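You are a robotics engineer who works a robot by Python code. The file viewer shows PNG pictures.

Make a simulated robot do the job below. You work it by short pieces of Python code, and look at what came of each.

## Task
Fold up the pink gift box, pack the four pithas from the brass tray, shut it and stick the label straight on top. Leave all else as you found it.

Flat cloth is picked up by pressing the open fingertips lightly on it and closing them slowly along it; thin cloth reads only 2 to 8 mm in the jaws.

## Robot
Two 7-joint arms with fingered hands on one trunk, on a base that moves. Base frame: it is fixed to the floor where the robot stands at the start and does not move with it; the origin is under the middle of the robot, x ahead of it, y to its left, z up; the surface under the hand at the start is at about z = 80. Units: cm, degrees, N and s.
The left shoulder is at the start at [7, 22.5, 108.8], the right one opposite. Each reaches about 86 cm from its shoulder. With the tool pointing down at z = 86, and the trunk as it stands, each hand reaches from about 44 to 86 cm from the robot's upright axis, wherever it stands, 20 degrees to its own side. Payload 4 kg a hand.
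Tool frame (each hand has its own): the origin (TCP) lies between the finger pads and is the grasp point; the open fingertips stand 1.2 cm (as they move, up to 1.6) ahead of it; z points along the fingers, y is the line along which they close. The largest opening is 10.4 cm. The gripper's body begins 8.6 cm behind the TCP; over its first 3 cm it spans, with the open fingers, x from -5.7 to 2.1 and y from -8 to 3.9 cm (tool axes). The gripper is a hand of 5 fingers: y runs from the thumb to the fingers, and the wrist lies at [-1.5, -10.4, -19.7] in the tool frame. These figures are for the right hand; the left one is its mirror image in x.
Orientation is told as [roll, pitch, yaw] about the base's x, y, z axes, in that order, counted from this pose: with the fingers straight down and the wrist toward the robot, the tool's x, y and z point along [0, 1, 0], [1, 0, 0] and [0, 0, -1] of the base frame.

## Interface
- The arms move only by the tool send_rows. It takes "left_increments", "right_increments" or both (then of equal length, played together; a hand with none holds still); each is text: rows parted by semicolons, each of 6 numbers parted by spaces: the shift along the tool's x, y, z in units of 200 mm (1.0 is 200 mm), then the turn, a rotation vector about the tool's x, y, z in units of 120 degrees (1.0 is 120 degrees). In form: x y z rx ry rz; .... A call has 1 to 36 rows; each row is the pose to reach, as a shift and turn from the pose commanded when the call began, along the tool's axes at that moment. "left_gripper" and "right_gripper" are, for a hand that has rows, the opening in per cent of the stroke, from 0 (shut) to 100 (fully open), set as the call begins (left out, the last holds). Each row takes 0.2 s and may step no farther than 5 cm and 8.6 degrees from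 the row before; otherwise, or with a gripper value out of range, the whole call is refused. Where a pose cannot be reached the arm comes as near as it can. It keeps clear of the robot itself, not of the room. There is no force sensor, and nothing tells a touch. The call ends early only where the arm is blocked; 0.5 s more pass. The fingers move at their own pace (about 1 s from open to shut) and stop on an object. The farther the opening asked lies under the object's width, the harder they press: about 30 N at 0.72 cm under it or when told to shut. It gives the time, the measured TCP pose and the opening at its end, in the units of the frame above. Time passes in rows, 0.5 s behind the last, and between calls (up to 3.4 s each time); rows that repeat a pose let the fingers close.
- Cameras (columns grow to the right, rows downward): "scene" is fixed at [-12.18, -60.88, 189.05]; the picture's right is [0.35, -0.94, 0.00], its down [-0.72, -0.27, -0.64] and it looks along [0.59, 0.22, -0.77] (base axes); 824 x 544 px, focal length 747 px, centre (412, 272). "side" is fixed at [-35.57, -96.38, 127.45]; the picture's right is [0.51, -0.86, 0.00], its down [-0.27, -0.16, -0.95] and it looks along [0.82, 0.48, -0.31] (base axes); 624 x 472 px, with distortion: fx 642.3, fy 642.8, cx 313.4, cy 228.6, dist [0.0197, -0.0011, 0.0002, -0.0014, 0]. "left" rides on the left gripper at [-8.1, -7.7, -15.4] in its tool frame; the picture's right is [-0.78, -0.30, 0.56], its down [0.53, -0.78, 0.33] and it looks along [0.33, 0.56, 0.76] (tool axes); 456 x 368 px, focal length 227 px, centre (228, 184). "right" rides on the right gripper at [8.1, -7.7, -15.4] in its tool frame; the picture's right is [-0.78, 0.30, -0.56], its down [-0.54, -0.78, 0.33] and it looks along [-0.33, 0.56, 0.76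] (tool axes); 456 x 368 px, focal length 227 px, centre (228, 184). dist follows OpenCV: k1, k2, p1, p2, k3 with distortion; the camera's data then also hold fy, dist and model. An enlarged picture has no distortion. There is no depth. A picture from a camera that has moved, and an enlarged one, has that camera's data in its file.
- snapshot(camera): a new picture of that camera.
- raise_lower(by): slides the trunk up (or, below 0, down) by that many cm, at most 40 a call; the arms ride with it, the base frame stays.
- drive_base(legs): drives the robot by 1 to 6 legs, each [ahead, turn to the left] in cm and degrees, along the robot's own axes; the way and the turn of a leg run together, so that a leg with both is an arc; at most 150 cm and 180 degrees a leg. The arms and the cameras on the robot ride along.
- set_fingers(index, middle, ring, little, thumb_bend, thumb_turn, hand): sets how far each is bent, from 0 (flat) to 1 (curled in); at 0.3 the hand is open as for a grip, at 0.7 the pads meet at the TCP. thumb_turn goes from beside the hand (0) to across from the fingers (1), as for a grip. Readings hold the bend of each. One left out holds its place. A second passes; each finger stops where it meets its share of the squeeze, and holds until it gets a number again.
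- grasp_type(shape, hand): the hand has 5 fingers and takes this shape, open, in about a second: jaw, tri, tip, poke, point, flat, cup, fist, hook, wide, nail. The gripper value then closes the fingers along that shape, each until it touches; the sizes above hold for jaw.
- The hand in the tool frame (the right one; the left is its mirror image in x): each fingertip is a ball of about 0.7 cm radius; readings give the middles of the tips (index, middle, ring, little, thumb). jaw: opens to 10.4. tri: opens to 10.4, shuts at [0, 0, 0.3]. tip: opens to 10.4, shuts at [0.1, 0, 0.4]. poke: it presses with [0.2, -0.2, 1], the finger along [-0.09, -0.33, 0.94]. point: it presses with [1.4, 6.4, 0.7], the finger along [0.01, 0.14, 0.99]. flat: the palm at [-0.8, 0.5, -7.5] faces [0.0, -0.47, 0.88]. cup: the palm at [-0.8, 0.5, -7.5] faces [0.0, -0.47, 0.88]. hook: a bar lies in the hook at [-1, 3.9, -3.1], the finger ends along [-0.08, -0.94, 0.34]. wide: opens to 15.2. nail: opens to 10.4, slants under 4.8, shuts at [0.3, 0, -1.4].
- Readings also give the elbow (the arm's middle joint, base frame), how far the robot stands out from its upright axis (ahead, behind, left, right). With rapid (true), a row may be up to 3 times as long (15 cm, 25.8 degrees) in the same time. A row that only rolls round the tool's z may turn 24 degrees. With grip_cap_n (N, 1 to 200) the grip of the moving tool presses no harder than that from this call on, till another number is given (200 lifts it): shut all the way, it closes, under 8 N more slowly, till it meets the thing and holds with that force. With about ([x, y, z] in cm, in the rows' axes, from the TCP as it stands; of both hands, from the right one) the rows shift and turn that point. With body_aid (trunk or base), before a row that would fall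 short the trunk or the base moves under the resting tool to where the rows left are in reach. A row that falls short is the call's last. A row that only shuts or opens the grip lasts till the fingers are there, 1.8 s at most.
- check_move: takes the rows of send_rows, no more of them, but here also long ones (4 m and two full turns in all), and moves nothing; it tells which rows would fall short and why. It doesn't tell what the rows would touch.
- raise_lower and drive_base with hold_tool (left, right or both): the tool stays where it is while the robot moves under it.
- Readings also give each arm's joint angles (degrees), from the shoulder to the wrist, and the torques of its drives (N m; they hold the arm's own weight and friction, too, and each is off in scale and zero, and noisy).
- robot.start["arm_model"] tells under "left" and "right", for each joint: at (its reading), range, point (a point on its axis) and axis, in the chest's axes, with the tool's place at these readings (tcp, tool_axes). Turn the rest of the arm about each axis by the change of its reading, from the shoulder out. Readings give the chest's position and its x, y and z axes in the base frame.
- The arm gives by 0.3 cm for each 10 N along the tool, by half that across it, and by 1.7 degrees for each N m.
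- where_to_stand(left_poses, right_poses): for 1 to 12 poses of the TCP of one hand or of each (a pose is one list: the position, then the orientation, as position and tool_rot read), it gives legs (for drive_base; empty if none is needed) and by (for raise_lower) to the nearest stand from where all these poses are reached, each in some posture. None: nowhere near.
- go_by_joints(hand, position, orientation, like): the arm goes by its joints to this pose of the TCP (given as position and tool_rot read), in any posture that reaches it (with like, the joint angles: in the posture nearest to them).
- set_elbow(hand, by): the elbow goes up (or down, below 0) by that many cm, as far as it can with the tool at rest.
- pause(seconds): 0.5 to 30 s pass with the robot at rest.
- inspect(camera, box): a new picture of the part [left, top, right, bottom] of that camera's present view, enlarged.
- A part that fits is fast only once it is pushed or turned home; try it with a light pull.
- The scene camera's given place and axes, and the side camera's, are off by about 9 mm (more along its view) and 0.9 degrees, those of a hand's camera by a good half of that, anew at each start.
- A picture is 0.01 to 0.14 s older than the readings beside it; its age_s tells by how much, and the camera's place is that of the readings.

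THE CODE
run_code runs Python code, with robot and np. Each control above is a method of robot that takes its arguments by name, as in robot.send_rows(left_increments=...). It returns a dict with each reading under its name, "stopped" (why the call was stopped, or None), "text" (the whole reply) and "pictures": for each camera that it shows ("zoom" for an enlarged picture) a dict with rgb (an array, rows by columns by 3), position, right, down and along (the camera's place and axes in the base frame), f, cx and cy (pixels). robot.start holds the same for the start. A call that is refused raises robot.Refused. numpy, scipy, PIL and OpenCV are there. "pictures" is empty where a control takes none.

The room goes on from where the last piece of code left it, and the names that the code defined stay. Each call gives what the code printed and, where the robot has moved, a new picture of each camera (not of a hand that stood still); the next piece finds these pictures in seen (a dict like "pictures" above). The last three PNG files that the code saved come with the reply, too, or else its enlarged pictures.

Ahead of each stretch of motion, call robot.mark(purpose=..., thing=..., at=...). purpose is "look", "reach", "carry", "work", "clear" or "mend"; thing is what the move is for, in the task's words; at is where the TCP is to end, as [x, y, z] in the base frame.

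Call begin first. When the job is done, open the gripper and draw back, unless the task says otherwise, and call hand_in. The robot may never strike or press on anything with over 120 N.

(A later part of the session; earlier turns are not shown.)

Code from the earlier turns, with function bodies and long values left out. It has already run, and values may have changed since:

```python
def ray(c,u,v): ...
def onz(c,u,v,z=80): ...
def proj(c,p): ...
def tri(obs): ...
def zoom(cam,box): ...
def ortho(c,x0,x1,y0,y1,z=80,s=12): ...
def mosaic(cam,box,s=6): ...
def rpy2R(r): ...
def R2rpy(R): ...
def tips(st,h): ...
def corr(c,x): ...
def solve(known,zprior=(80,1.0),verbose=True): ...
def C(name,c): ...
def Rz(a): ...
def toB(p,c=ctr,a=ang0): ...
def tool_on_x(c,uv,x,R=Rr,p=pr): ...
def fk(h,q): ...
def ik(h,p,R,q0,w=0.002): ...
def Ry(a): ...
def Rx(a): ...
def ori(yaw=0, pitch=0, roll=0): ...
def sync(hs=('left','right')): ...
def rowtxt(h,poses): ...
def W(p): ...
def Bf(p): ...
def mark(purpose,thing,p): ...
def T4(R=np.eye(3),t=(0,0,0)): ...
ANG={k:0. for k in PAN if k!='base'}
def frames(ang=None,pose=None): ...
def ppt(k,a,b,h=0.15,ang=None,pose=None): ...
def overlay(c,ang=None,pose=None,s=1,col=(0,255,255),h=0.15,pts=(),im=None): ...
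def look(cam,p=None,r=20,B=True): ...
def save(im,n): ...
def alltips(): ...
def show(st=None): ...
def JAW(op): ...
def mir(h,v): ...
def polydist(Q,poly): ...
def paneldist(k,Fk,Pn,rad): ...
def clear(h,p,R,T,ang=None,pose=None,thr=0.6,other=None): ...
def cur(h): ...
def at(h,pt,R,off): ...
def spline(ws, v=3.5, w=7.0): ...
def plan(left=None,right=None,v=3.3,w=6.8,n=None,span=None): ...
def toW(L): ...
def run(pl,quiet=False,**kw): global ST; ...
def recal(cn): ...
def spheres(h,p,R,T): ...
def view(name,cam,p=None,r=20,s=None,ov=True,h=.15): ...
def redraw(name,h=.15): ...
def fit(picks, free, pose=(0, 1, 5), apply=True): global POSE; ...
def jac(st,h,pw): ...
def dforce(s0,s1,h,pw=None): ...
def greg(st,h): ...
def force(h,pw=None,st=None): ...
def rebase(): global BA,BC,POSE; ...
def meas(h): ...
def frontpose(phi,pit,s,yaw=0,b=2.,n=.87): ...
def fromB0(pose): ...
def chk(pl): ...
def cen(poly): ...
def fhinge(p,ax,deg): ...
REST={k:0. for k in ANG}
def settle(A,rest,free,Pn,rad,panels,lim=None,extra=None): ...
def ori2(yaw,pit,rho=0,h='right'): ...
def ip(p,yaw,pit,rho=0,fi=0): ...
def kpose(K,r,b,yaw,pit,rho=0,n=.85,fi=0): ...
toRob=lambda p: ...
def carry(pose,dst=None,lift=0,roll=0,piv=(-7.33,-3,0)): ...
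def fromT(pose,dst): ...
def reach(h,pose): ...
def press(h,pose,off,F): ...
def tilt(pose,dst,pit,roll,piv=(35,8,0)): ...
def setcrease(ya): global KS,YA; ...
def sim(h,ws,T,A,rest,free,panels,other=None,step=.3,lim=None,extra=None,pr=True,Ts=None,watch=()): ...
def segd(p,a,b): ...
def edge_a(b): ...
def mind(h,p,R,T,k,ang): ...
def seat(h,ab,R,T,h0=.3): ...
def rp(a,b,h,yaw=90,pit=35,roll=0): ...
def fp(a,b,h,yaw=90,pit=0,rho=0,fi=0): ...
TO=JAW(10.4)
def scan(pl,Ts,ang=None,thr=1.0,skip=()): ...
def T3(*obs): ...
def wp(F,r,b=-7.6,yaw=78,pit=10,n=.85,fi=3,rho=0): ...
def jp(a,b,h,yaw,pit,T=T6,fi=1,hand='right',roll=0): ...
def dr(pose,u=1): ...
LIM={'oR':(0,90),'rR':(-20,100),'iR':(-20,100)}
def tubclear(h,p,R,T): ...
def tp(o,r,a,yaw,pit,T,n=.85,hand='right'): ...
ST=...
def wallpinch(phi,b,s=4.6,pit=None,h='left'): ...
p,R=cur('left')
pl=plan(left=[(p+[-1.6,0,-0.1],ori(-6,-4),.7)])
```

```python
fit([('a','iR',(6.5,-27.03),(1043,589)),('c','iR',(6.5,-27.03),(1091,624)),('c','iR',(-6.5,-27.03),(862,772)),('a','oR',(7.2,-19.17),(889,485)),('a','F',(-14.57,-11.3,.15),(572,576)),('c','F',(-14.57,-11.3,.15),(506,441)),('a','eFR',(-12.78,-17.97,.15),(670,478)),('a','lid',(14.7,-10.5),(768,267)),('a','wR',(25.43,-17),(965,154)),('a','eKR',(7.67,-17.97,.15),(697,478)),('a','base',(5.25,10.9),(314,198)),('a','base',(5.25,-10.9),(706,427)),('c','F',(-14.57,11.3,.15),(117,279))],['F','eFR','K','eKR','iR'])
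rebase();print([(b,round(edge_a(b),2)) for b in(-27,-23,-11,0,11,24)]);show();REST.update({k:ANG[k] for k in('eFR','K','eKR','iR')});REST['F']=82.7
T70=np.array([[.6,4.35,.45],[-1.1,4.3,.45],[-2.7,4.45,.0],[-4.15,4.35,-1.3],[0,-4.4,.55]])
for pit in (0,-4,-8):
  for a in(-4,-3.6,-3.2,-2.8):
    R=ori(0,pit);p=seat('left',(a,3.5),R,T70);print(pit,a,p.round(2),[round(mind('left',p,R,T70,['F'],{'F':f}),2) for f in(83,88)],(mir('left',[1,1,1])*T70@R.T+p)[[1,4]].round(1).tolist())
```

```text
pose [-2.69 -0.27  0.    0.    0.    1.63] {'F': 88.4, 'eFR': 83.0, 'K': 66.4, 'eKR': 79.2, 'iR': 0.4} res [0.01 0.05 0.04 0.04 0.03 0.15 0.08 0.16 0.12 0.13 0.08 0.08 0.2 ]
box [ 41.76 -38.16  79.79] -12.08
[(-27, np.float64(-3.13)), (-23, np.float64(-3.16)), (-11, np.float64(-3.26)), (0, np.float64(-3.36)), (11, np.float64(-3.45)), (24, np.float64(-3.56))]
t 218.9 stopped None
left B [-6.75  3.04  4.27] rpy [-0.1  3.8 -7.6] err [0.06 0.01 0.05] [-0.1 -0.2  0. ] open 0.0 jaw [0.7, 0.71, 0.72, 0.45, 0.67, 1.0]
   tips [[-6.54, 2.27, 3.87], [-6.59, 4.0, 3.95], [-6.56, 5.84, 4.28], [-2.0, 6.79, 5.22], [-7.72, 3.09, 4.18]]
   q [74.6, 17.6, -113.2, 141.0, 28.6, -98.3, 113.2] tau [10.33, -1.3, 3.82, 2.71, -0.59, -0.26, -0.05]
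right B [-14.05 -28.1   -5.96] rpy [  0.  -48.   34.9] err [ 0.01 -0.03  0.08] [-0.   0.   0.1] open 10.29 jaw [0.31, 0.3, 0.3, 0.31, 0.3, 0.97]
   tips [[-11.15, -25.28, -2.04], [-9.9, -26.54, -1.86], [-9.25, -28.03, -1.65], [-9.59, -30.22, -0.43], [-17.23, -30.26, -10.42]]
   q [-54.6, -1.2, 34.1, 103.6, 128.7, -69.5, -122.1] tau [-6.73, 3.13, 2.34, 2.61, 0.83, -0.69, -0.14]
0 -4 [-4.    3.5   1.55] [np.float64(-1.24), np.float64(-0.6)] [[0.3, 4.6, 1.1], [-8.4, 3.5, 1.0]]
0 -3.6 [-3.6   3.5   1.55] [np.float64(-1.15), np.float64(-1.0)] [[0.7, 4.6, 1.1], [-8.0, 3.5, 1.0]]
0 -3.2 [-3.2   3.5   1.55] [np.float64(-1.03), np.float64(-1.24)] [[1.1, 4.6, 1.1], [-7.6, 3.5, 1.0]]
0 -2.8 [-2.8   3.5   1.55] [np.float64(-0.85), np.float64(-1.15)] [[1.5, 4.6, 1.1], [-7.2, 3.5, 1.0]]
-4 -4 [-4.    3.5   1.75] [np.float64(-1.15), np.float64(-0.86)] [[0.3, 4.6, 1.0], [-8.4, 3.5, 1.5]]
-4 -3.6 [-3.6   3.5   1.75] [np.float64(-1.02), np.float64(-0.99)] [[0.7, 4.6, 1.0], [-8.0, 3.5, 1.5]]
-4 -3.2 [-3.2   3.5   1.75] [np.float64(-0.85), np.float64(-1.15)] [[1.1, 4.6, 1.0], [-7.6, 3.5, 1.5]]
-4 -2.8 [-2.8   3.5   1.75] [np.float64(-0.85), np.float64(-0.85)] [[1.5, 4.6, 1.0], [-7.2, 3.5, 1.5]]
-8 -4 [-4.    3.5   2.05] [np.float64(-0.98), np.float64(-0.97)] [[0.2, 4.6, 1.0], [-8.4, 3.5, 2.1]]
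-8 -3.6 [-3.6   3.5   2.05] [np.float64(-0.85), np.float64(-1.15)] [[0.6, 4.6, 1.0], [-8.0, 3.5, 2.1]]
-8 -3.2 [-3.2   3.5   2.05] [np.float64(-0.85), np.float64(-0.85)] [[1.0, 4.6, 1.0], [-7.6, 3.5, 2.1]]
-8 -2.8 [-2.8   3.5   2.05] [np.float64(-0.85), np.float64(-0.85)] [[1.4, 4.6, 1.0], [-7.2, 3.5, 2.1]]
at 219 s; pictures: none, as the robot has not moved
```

```python
R=ori(0,0);LS=(seat('left',(-4.9,3.4),R,TO,.45),R);print([round(mind('left',*LS,TO,['F'],{'F':f}),2) for f in(83,88)])
LP=press('left',LS,[0,5.9,0.4],[0,0,-22]);print(LP[0].round(2),R2rpy(LP[1]).round(1))
p,R=cur('left');lw=[(p+[.4,.1,-.2],ori(-4,-2),.5),(LS[0]+[-.3,0,.7],LS[1],1.2),LP+(.8,)]
T6=JAW(7.2)
fw=[jp(-5.7,-22.6,-3.5,42,48,T6),jp(-5.6,-22.3,0.4,44,48,T6),jp(-4.5,-21.0,3.6,51,48,T6),jp(-3.2,-18.4,7.0,62,48,T6),jp(-2.0,-15,9.6,74,49,T6),jp(-0.8,-11.6,10.7,84,50,T6),jp(0,-9,10.8,90,50,T6),tp(89,4.3,-1,90,47,T6)]
rw=[jp(-8.2,-24.8,-3.8,38,48,T6)+(1.5,),fw[0]+(1.2,)]
pl=plan(left=lw,right=rw);print([clear('right',*w,T6,thr=1.2) for w in pl['right']])
if chk(plan(left=lw,right=rw+fw[1:])) and chk(pl):
    mark('reach','right side flap of the pink gift box',fw[0][0]);run(pl,left_gripper=100,right_gripper=69,grip_cap_n=200);print(force('left'))
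    view('a','scene',[0,-8,3],r=18);view('c','side',[-2,-10,3],r=18);view('b','right')
```

```text
[np.float64(-0.26), np.float64(0.37)]
[-5.98  3.52  0.12] [0.4 3.8 0. ]
[{}, {}, {}, {}, {'iR': ('little', 0.77)}, {'iR': ('ring', 0.15)}, {'iR': ('little', -0.14), 'table': ('little_tip', 0.91)}]
15 rows: ok
7 rows: ok
t 221.5 stopped None
left B [-6.19  3.2   1.59] rpy [ 0.4 -0.1 -0.3] err [-0.21 -0.31  1.48] [-0.  -3.9 -0.3] open 10.12 jaw [0.31, 0.32, 0.3, 0.3, 0.3, 0.97]
   tips [[-0.6, 2.65, 1.26], [-0.63, 4.33, 1.28], [-0.27, 6.06, 1.65], [-0.5, 7.45, 3.43], [-12.16, 3.27, 1.4]]
   q [69.8, 15.2, -117.0, 136.4, 21.7, -103.1, 119.5] tau [6.46, 3.29, -2.3, -5.76, 1.62, 0.22, -0.03]
right B [ -9.19 -24.    -5.99] rpy [ -0.4 -48.   42.3] err [-0.24  0.05  0.23] [-0.2 -0.2 -0. ] open 7.22 jaw [0.43, 0.42, 0.42, 0.43, 0.42, 0.99]
   tips [[-7.34, -21.36, -3.07], [-6.09, -22.62, -3.04], [-5.23, -23.98, -2.78], [-4.85, -25.79, -1.7], [-11.09, -25.85, -9.35]]
   q [-48.6, 3.5, 27.3, 106.0, 122.2, -64.4, -116.8] tau [-5.1, 4.12, 1.91, 3.41, 0.78, -0.44, -0.07]
(array([  8.1,  -0.4, -35.7]), array([-0.04, -0.08,  1.09, -0.46,  0.21, -0.06,  0.22]))
at 222 s; pictures: scene, right, left, side, a.png, c.png, b.png
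```

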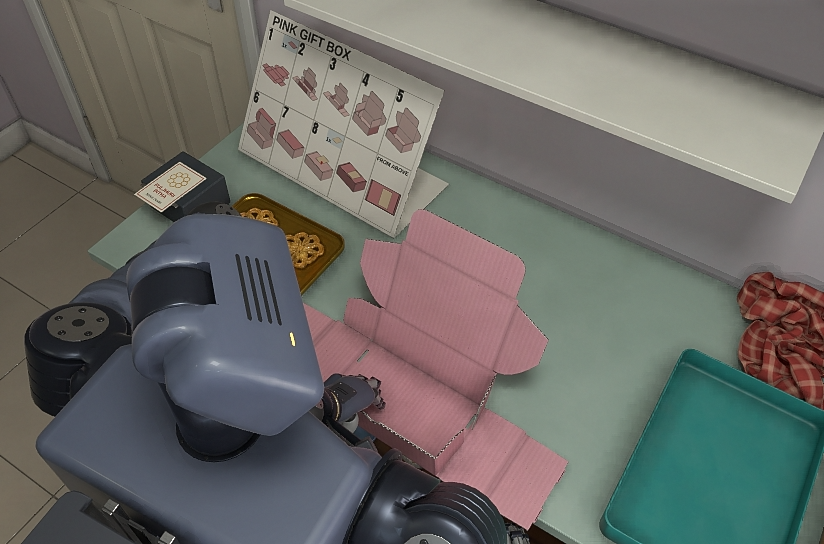

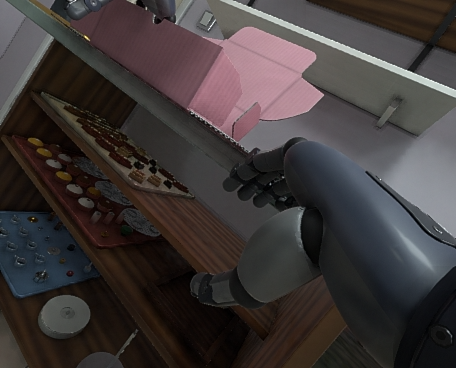

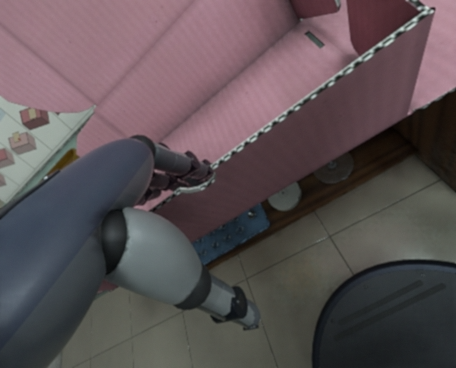

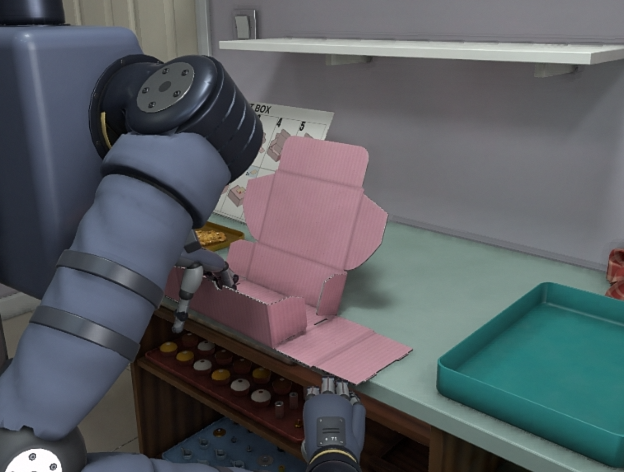

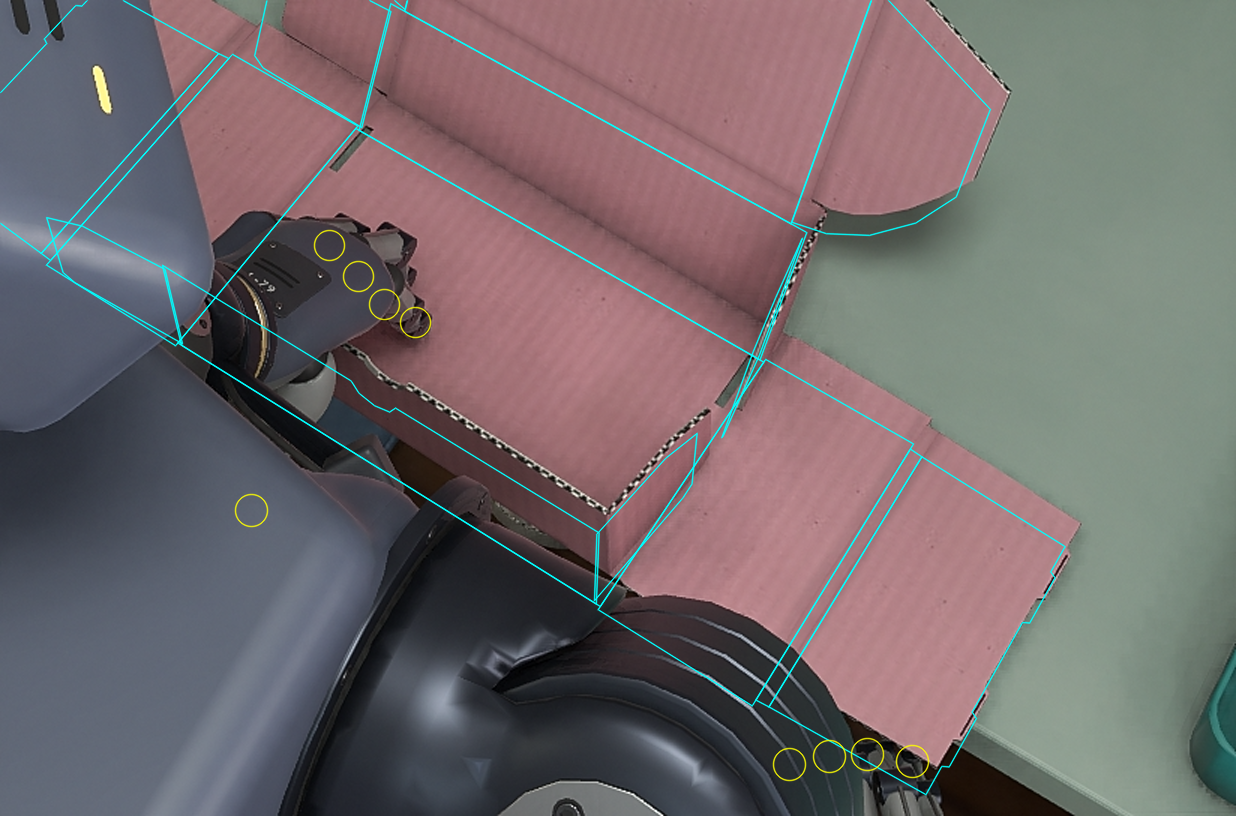

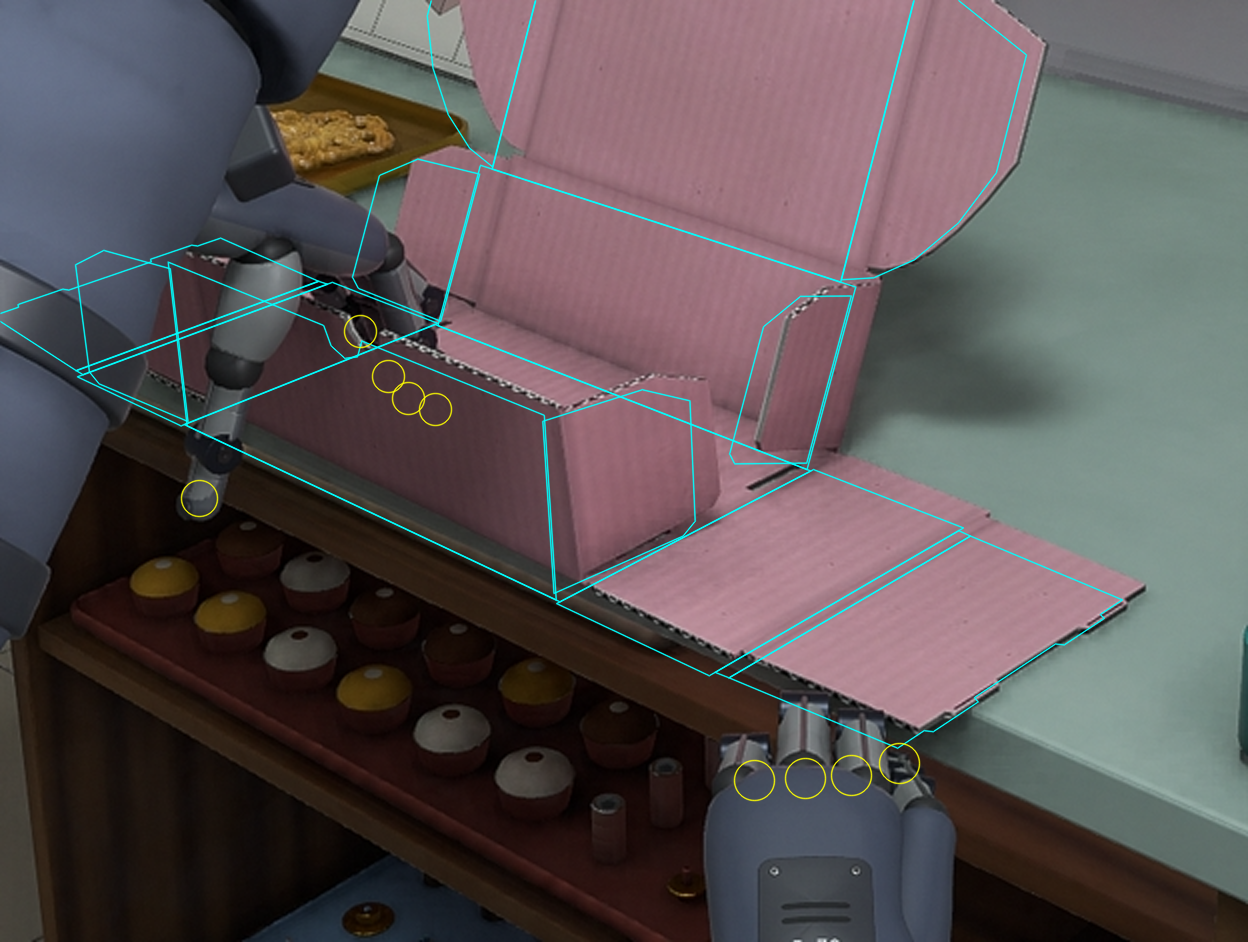

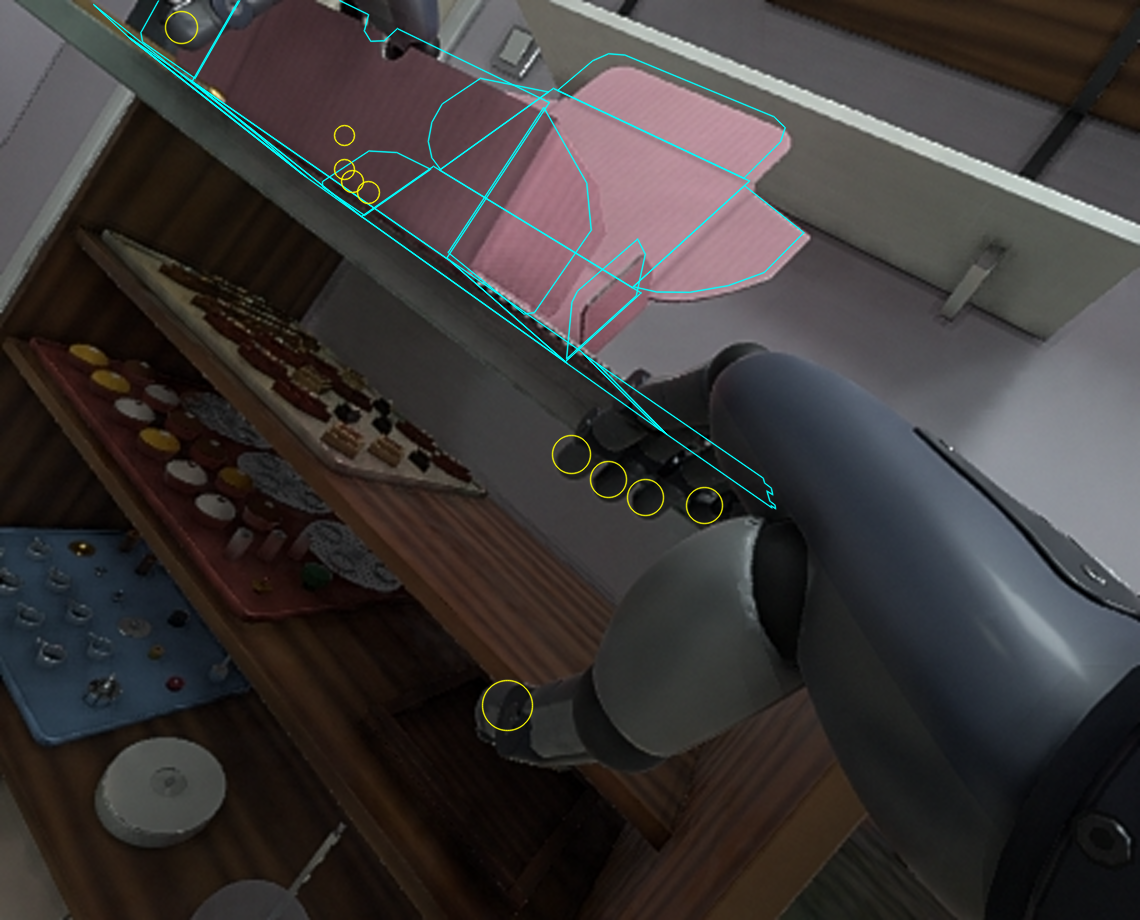

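```python
POSE=np.array([1.5,0,0,0,0,-.5])
fit([('a','iR',(6.5,-27.03),(1081,524)),('c','iR',(6.5,-27.03),(1146,585)),('c','iR',(-6.5,-27.03),(918,726)),('a','oR',(7.2,-19.17),(931,417)),('a','F',(-14.57,-11.3,.15),(607,512)),('c','F',(-14.57,-11.3,.15),(565,409)),('a','eFR',(-12.78,-17.97,.15),(709,410)),('a','lid',(14.7,-10.5),(812,201)),('a','wR',(25.43,-17),(1009,92)),('a','eKR',(7.67,-17.97,.15),(738,408)),('a','base',(5.25,10.9),(369,128)),('a','base',(2.3,10.9),(334,168))],['F','eFR','K','eKR','iR'])
rebase();print([(b,round(edge_a(b),2)) for b in(-27,-23,-11,0,11,24)]);show()
view('b','side',[-6,-24,0],r=5);view('a','right',[-6,-24,0],r=4);view('c','side',[-7,3,6],r=6)
```

```text
pose [ 1.91  0.04  0.    0.    0.   -1.23] {'F': 83.1, 'eFR': 82.5, 'K': 67.1, 'eKR': 80.2, 'iR': 0.0} res [0.05 0.03 0.04 0.06 0.01 0.21 0.11 0.06 0.08 0.06 0.11 0.12]
box [ 43.64 -38.52  79.79] -13.31
[(-27, np.float64(-4.46)), (-23, np.float64(-4.58)), (-11, np.float64(-4.94)), (0, np.float64(-5.27)), (11, np.float64(-5.6)), (24, np.float64(-5.99))]
t 221.5 stopped None
left B [-8.17  2.99  1.59] rpy [ 0.4 -0.1  0.9] err [-0.2  -0.32  1.48] [ 0.1 -3.9 -0.3] open 10.12 jaw [0.31, 0.32, 0.3, 0.3, 0.3, 0.97]
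   tips [[-2.57, 2.55, 1.26], [-2.63, 4.23, 1.28], [-2.31, 5.97, 1.65], [-2.58, 7.35, 3.43], [-14.14, 2.92, 1.4]]
   q [69.8, 15.2, -117.0, 136.4, 21.7, -103.1, 119.5] tau [6.46, 3.29, -2.3, -5.76, 1.62, 0.22, -0.03]
right B [-10.58 -24.27  -5.99] rpy [ -0.4 -48.   43.5] err [-0.24  0.05  0.23] [-0.2 -0.2 -0. ] open 7.22 jaw [0.43, 0.42, 0.42, 0.43, 0.42, 0.99]
   tips [[-8.79, -21.59, -3.07], [-7.51, -22.83, -3.04], [-6.62, -24.17, -2.78], [-6.21, -25.98, -1.7], [-12.45, -26.17, -9.35]]
   q [-48.6, 3.5, 27.3, 106.0, 122.2, -64.4, -116.8] tau [-5.1, 4.12, 1.91, 3.41, 0.78, -0.44, -0.07]
at 222 s; pictures: b.png, a.png, c.png
```

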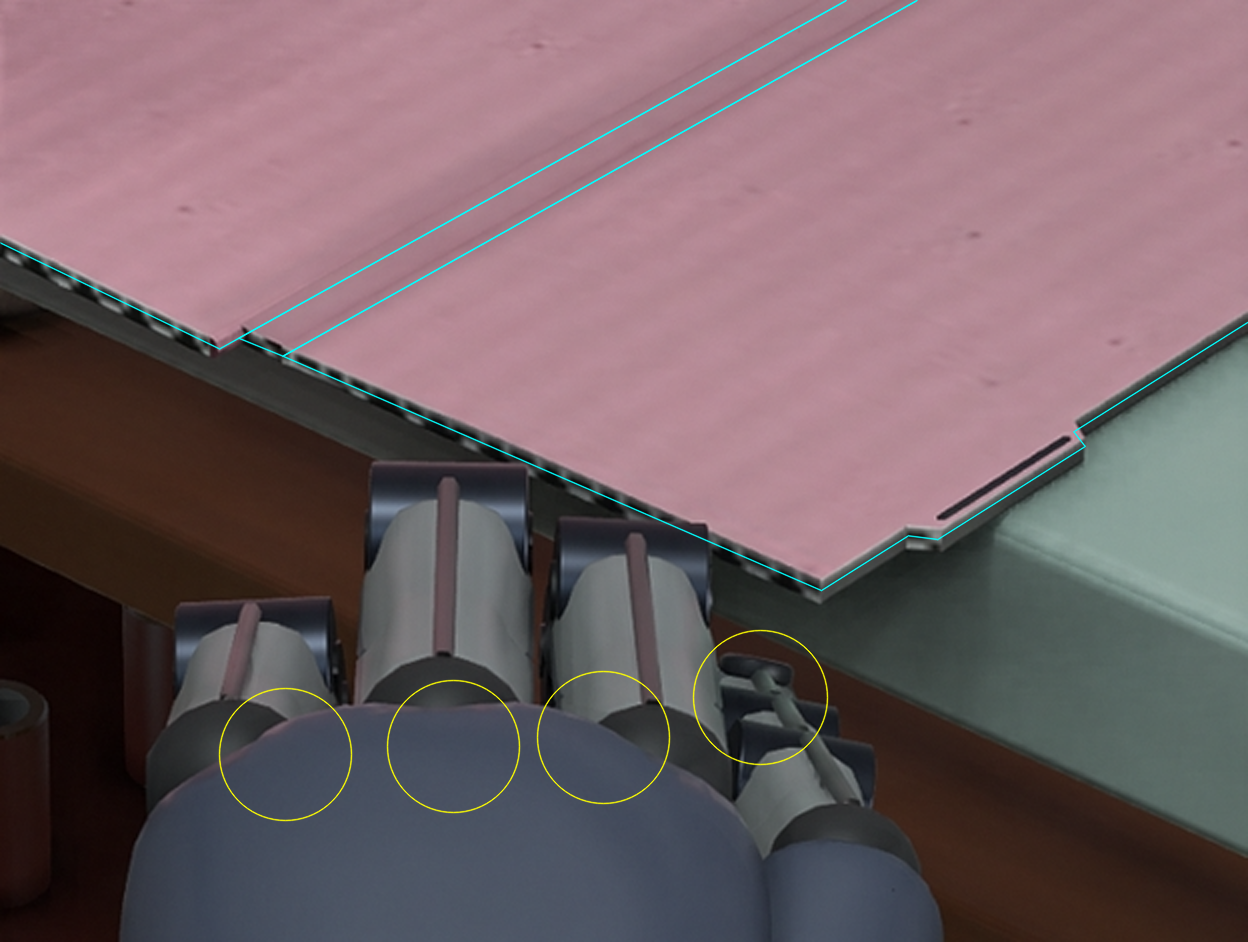

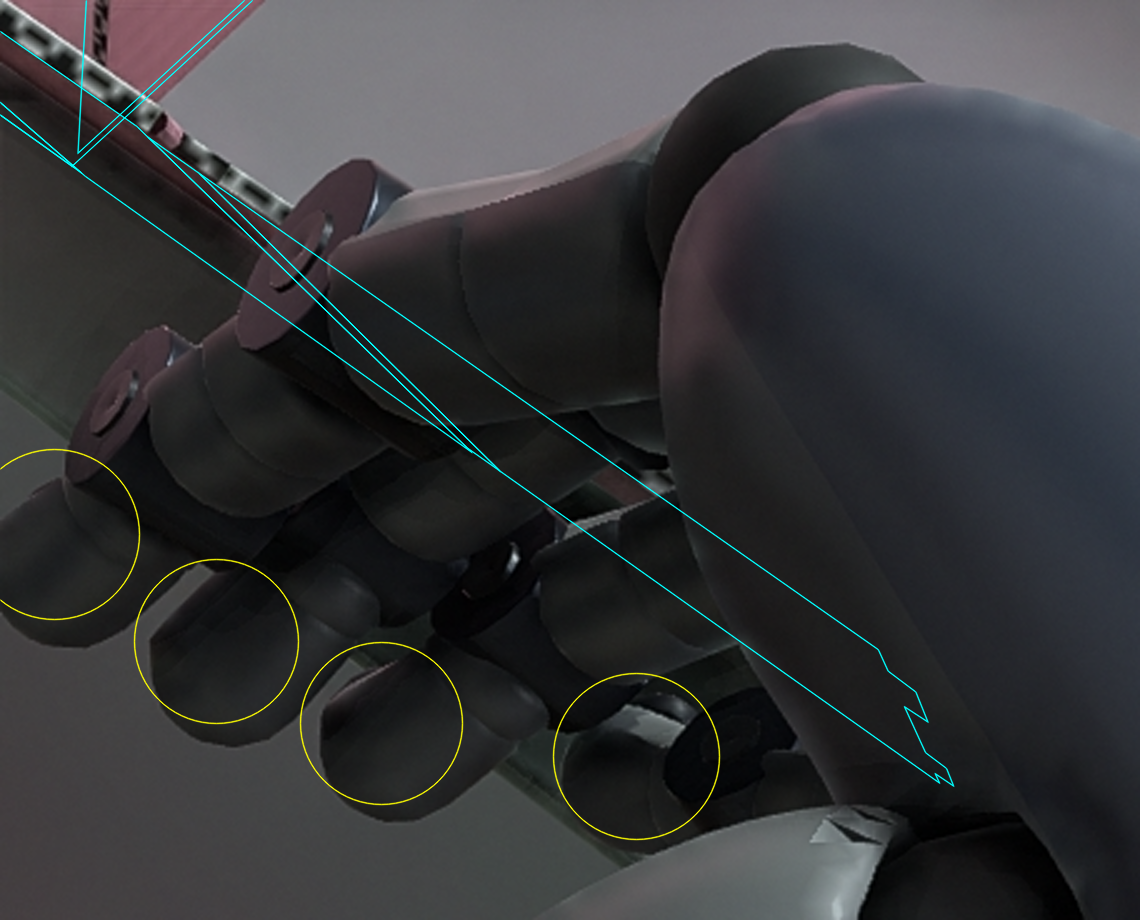

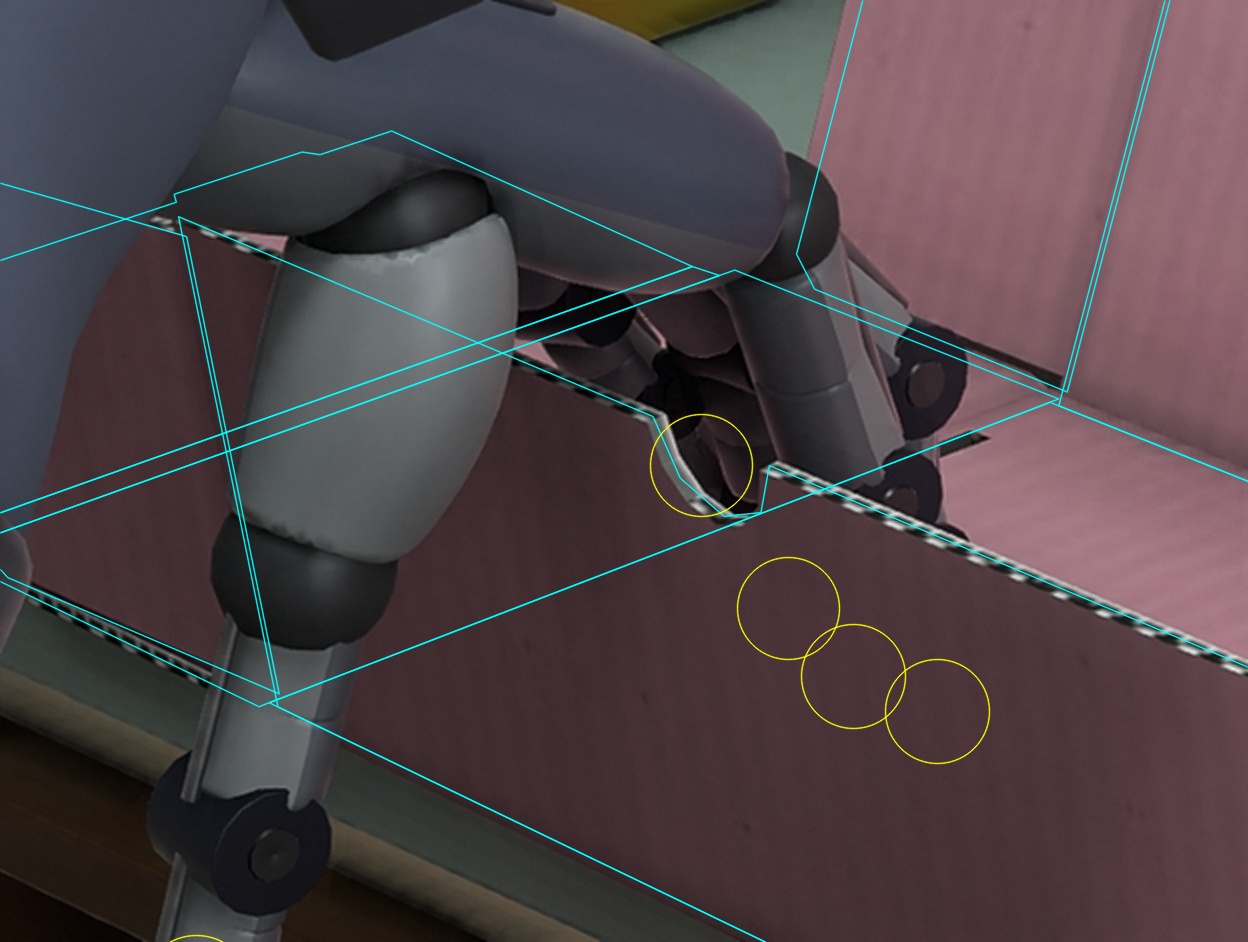

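```python
T6=np.array(ST['right_fingertips']);print(T6.round(2));Ls=spheres('left',*meas('left'),TO);REST.update(F=83,K=67,eKR=80,eFR=82.5,iR=0)
fw=[jp(-6.15,-23.0,-2.9,37,51,T6)+(1.0,),jp(-6.1,-22.7,0.5,39,51,T6)+(1.6,),jp(-4.8,-21.2,3.6,49,49,T6)+(2.2,),jp(-3.3,-18.4,7.0,62,48,T6)+(2.6,),jp(-2.0,-15,9.6,74,49,T6)+(2.6,),jp(-0.8,-11.6,10.7,84,50,T6)+(2.4,),jp(0,-9,10.8,90,50,T6)+(2.,),tp(88,4.3,-1,90,47,T6)+(1.6,)]
A,rs=sim('right',[cur('right')]+fw,T6,ANG,REST,['oR','rR','iR'],['oR','rR','iR'],lim=LIM,watch=[('iR','middle_tip'),('oR','thumb_tip')])
pl=plan(right=fw);ok=chk(pl)
for w in pl['right']:
    print({k:v for k,v in clear('right',*w,T6,thr=1.0,other=Ls).items() if k in('F','K','wR','hand','table')},tubclear('right',*w,T6),(w[0]+w[1]@T6[1]).round(1))
```

```text
[[ 0.71  4.27  0.38]
 [-1.07  4.34  0.43]
 [-2.65  4.35  0.06]
 [-4.26  4.52 -1.35]
 [-0.09 -4.28  0.28]]
1 {'oR': 0, 'rR': 1, 'iR': 1} {'iR:little': 0.1} low -10.2 [[-6.2, -22.9, -3.0], [-11.2, -25.6, -9.5]]
2 {'oR': 9, 'rR': 5, 'iR': 5} {'iR:ring': 0.2} low -6.8 [[-6.1, -22.3, -1.8], [-11.0, -24.3, -8.2]]
3 {'oR': 28, 'rR': 7, 'iR': 5} {'iR:index': 0.7} low -3.5 [[-4.8, -21.3, -1.8], [-9.3, -22.0, -8.7]]
4 {'oR': 52, 'rR': 8, 'iR': 4} {'iR:index_tip': 1.3} low -0.0 [[-3.3, -20.9, -1.4], [-6.9, -19.2, -8.6]]
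5 {'oR': 72, 'rR': 15, 'iR': 11} {'iR:index_tip': 1.5} low 2.5 [[-2.0, -21.2, -1.1], [-4.5, -17.1, -7.2]]
6 {'oR': 86, 'rR': 20, 'iR': 16} {'iR:index_tip': 1.4} low 3.5 [[-0.8, -21.9, -0.8], [-2.4, -16.0, -5.1]]
7 {'oR': 90, 'rR': 30, 'iR': 26} {'iR:index_tip': 0.0, 'iR:middle_tip': 1.6} low 3.6 [[-0.0, -23.0, -0.7], [-1.0, -15.6, -3.0]]
8 {'oR': 88, 'rR': 39, 'iR': 36} {'oR:thumb_tip': 0.4, 'iR:index_tip': 0.4, 'iR:middle_tip': 0.9} low 3.7 [[-0.0, -25.1, -0.7], [-1.0, -15.8, -0.7]]
15 rows: ok
{'table': ('little_tip', 0.29)} ('little', 7.2) [ -6.6 -22.9  -3.2]
{'table': ('little_tip', 0.03)} ('little', 7.1) [ -6.1 -23.   -2.7]
{'table': ('little_tip', -0.04)} ('little', 7.1) [ -6.1 -22.8  -1.4]
{'table': ('ring_tip', 0.35)} ('little', 7.2) [ -6.1 -22.7   0.5]
{} ('palm', 6.6) [ -5.5 -22.    2.2]
{} ('palm', 6.2) [ -4.7 -21.    3.9]
{} ('palm', 6.0) [ -3.9 -19.7   5.6]
{} ('palm', 5.8) [ -3.2 -18.2   7.2]
{} ('palm', 5.6) [ -2.5 -16.5   8.7]
{} ('wrist', 4.7) [ -1.9 -14.6   9.8]
{} ('wrist', 3.6) [ -1.1 -12.6  10.5]
{} ('wrist', 3.4) [ -0.4 -10.7  10.8]
{} ('wrist', 3.5) [-0.  -8.9 10.8]
{} ('wrist', 4.5) [-0.  -7.3 10.7]
{} ('wrist', 5.1) [-0.  -6.5 10.6]
at 222 s; pictures: scene, side
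```

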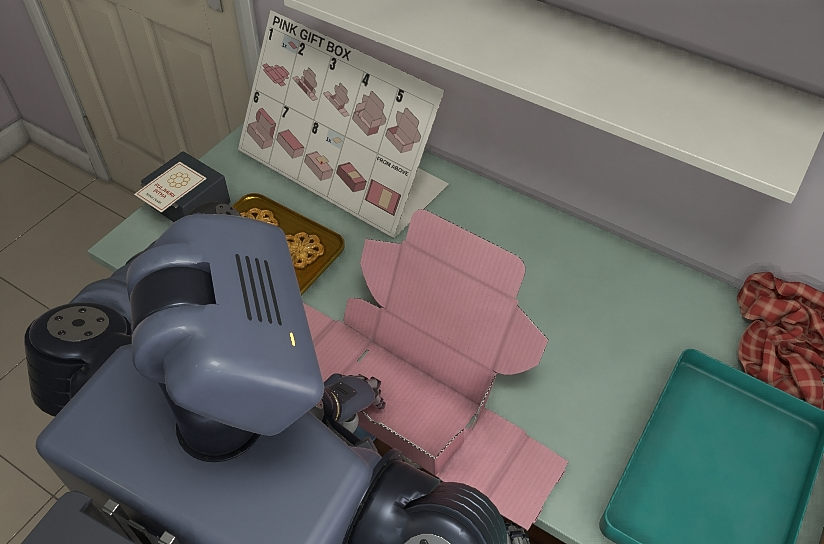

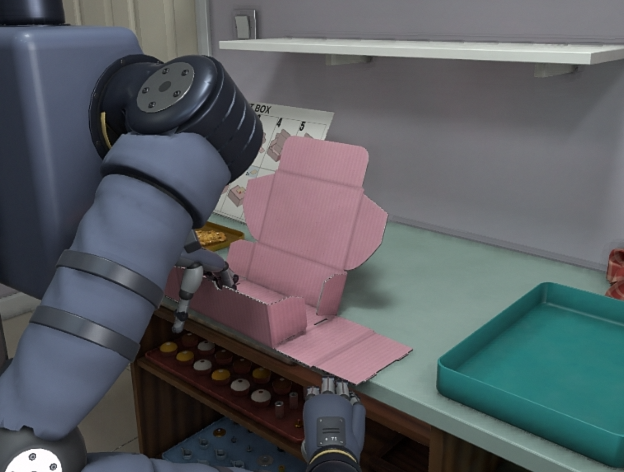

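```python
fw[0]=jp(-6.25,-23.0,-2.8,37,51,T6)+(1.0,);fw[1]=jp(-6.15,-22.7,0.5,39,51,T6)+(1.6,)
pl=plan(right=fw[:5])
if chk(pl):
    mark('work','right side flap of the pink gift box',fw[4][0]);run(pl);print(Bf(ST['right_elbow']))
    ANG.update(oR=72,rR=15,iR=11);view('a','scene',[0,-8,5],r=16);view('c','side',[-2,-14,5],r=18);view('b','left')
```

```text
10 rows: ok
t 224.8 stopped None
left B [-6.92  3.12  1.42] rpy [ 0.4 -0.8  1.3] err [ 1.05 -0.19  1.31] [ 0.1 -4.6  0.1] open 9.69 jaw [0.32, 0.3, 0.3, 0.3, 0.33, 0.97]
   tips [[-1.39, 2.77, 1.09], [-0.99, 4.36, 1.29], [-1.08, 6.14, 1.55], [-1.38, 7.52, 3.33], [-12.89, 3.01, 1.16]]
   q [70.2, 15.7, -117.0, 135.5, 21.0, -102.4, 119.1] tau [-0.58, -1.05, -4.51, 3.02, 4.8, 2.93, -0.22]
right B [ -4.05 -17.83   6.88] rpy [ -0.1 -48.9  73.7] err [-0.15 -0.08  0.28] [-0.1 -0.  -0.4] open 7.35 jaw [0.43, 0.41, 0.42, 0.43, 0.42, 0.99]
   tips [[-3.86, -14.66, 9.85], [-1.99, -15.08, 10.03], [-0.54, -15.88, 10.22], [0.58, -17.16, 11.18], [-4.69, -20.36, 3.48]]
   q [-34.6, 28.8, 18.5, 120.7, 119.0, -66.1, -87.4] tau [0.48, 9.95, 2.18, 3.17, 0.94, -0.11, -0.13]
[-39.47939646 -41.98986013  13.37460014]
at 225 s; pictures: scene, right, left, side, a.png, c.png, b.png
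```

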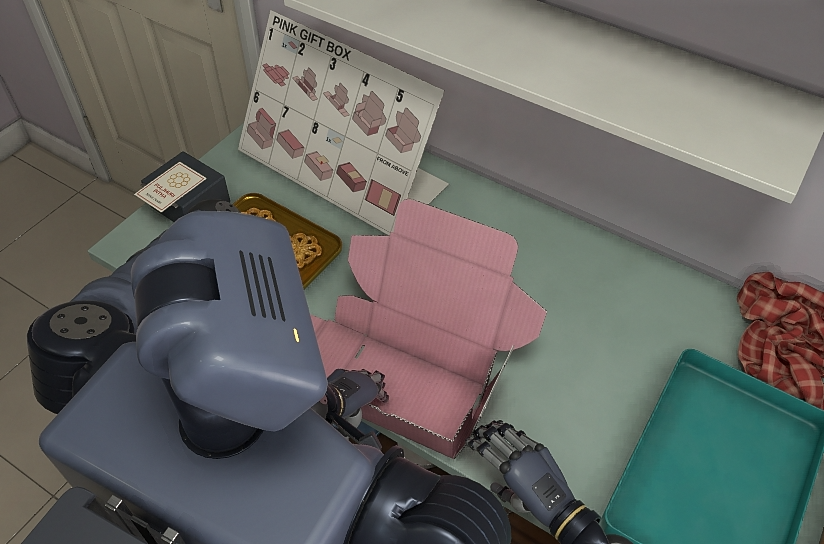

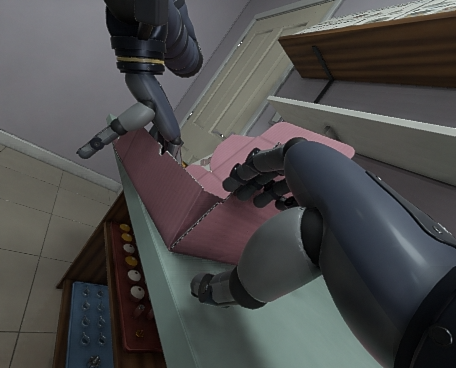

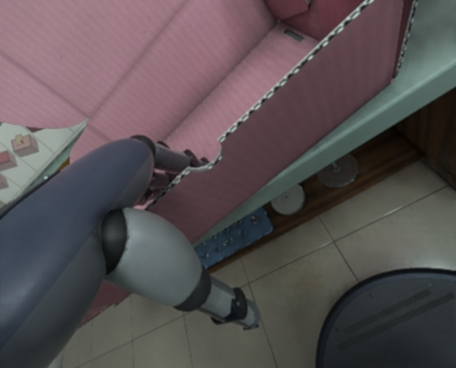

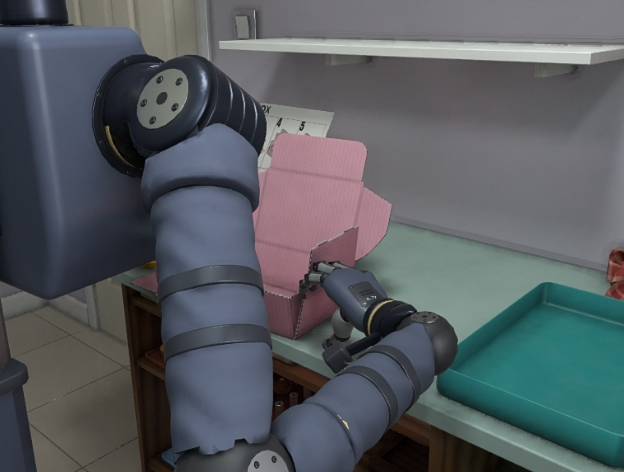

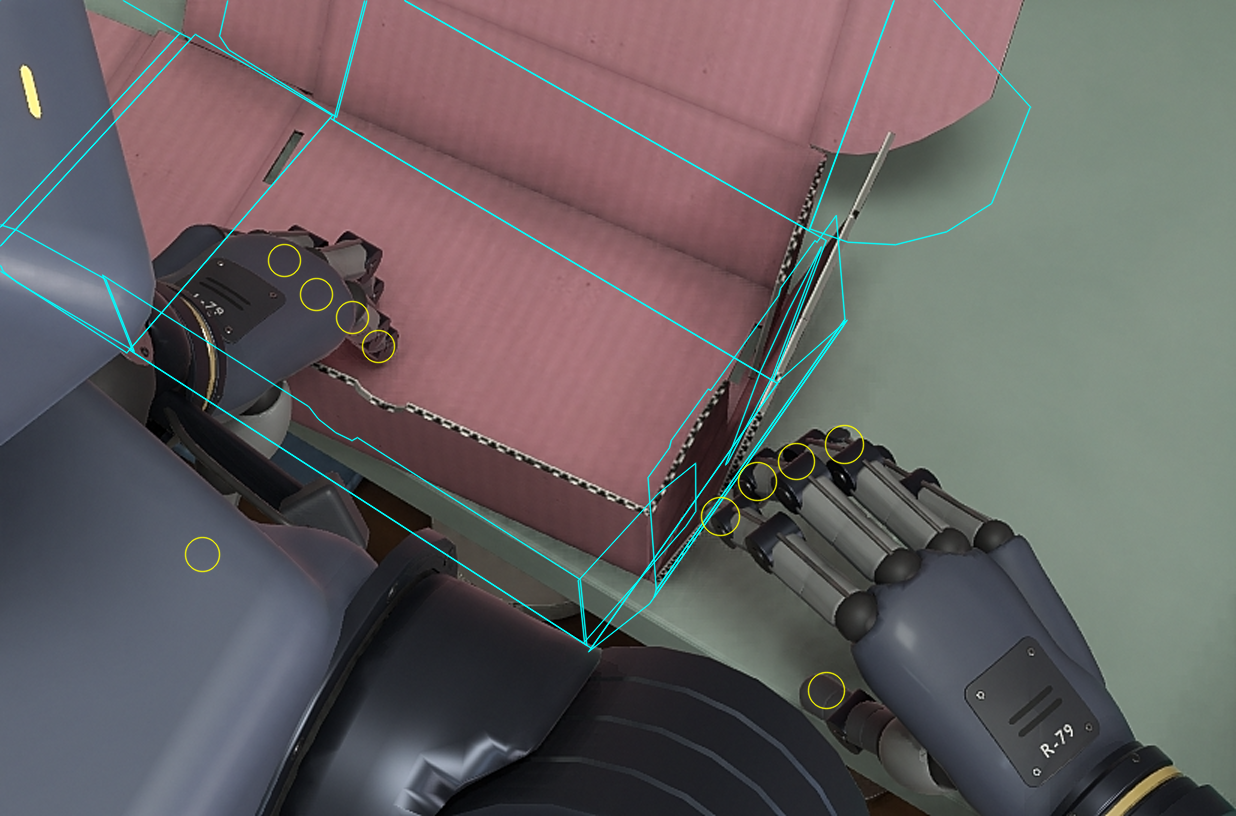

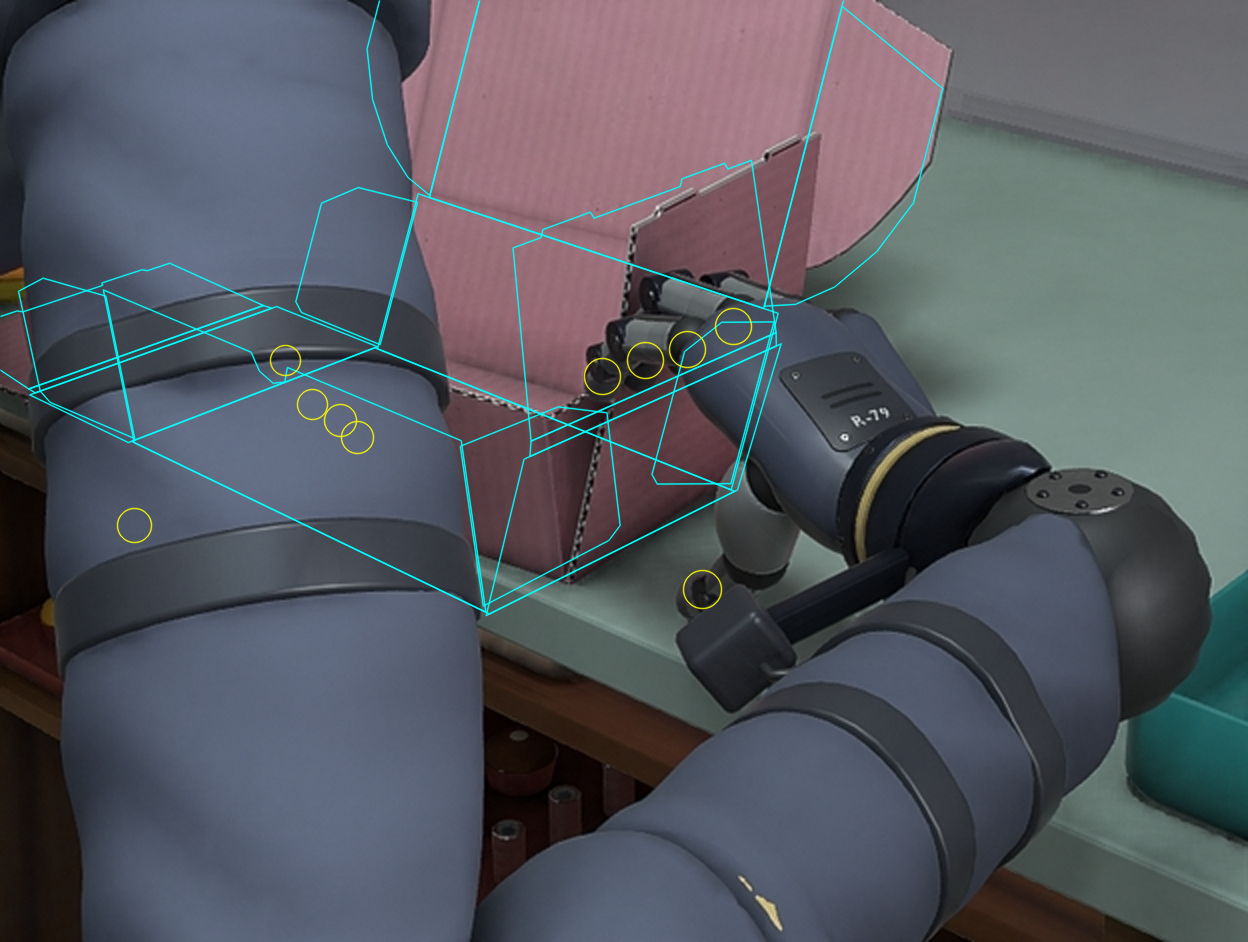

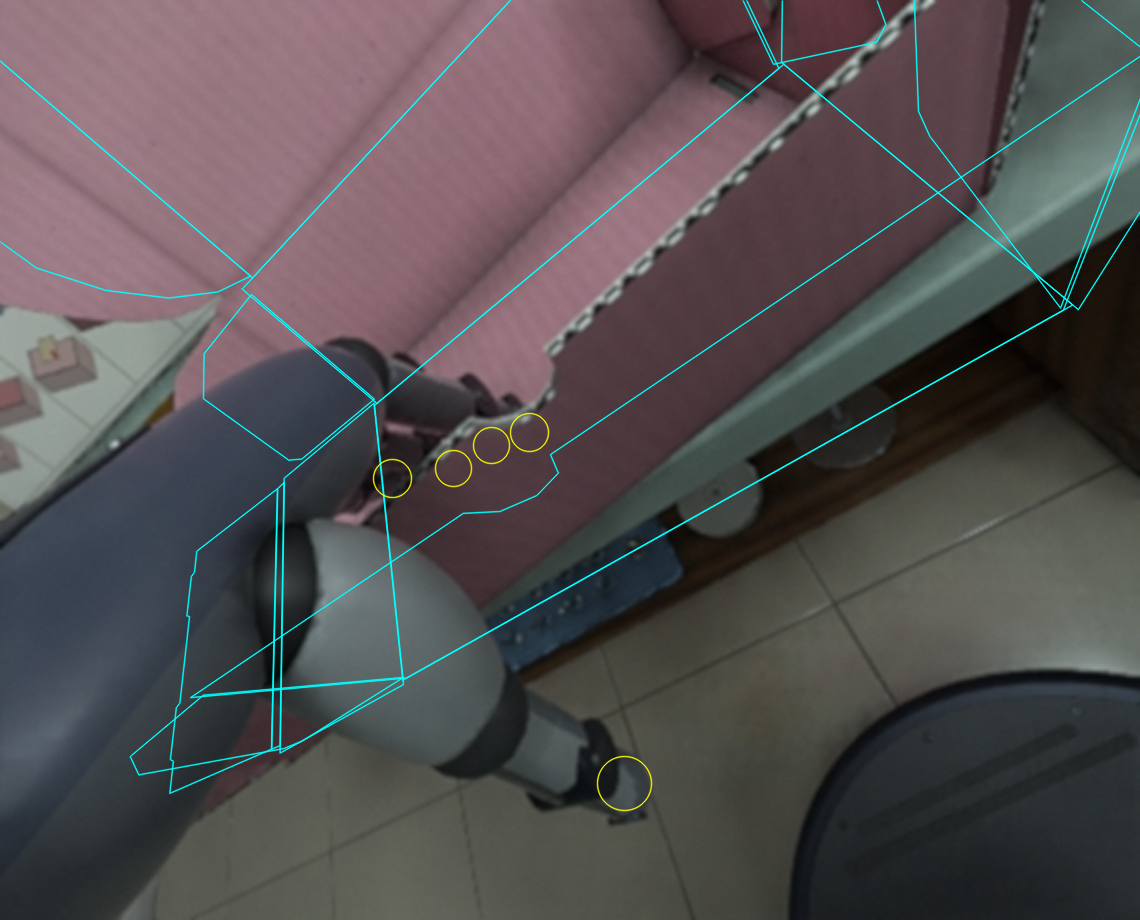

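```python
POSE=np.array([2.6,0,0,0,0,7.]);ANG.update(oR=78,rR=5,iR=5)
fit([('a','iR',(6.5,-27.03,.15),(891,133)),('c','iR',(6.5,-27.03,.15),(818,133)),('c','iR',(-6.5,-27.03,.15),(633,227)),('c','oR',(-7.2,-11.5,.15),(570,581)),('c','oR',(-7.2,-19.17,.15),(606,400)),('a','F',(-14.57,-11.3,.15),(649,512)),('a','F',(-14.57,-1.15,.15),(408,406)),('a','eFR',(-12.78,-17.97,.15),(727,382)),('a','lid',(14.7,-10.5),(810,146)),('a','base',(5.25,10.9),(299,133)),('a','base',(2.3,10.9),(268,182)),('a','oL',(7.2,19.17),(160,30)),('a','oR',(-7.2,-11.5,.15),(659,580)),('c','wR',(25.43,-17),(950,49))],['F','eFR','K','oR','rR','iR'])
rebase();print([(b,round(edge_a(b),2)) for b in(-27,-11,0,11,24)]);show();print(force('left'),force('right'))
view('a','scene',[-3,-13,8],r=7);view('c','side',[-3,-13,8],r=8);view('b','right')
```

```text
pose [2.17 0.47 0.   0.   0.   8.87] {'F': 80.9, 'eFR': 86.3, 'K': 68.5, 'oR': 76.8, 'rR': -32.6, 'iR': 40.5} res [0.06 0.   0.09 0.05 0.65 0.05 0.04 0.21 0.11 0.13 0.08 0.06 0.15 0.04]
box [ 45.86 -38.56  79.79] -4.45
[(-27, np.float64(-10.9)), (-11, np.float64(-8.89)), (0, np.float64(-7.51)), (11, np.float64(-6.13)), (24, np.float64(-4.5))]
t 224.8 stopped None
left B [-8.58  4.02  1.42] rpy [ 0.4 -0.8 -7.6] err [ 1.01 -0.35  1.31] [-0.6 -4.6  0.1] open 9.69 jaw [0.32, 0.3, 0.3, 0.3, 0.33, 0.97]
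   tips [[-3.16, 2.82, 1.09], [-2.53, 4.33, 1.29], [-2.34, 6.1, 1.55], [-2.42, 7.52, 3.33], [-14.49, 4.83, 1.16]]
   q [70.2, 15.7, -117.0, 135.5, 21.0, -102.4, 119.1] tau [-0.58, -1.05, -4.51, 3.02, 4.8, 2.93, -0.22]
right B [ -8.97 -17.13   6.88] rpy [ -0.1 -48.9  64.8] err [-0.16 -0.06  0.28] [-0.1 -0.  -0.4] open 7.35 jaw [0.43, 0.41, 0.42, 0.43, 0.42, 0.99]
   tips [[-8.29, -14.02, 9.85], [-6.51, -14.72, 10.03], [-5.2, -15.74, 10.22], [-4.29, -17.17, 11.18], [-9.99, -19.52, 3.48]]
   q [-34.6, 28.8, 18.5, 120.7, 119.0, -66.1, -87.4] tau [0.48, 9.95, 2.18, 3.17, 0.94, -0.11, -0.13]
(array([-15.9,  -0.5, -29.5]), array([ 0.36,  0.58,  1.45, -0.54,  0.24, -0.02,  0.18])) (array([-1.1, -1.3, -0.4]), array([ 2.14,  4.29, -0.74, -0.99,  0.1 , -0.05, -0.07]))
at 225 s; pictures: a.png, c.png, b.png
```

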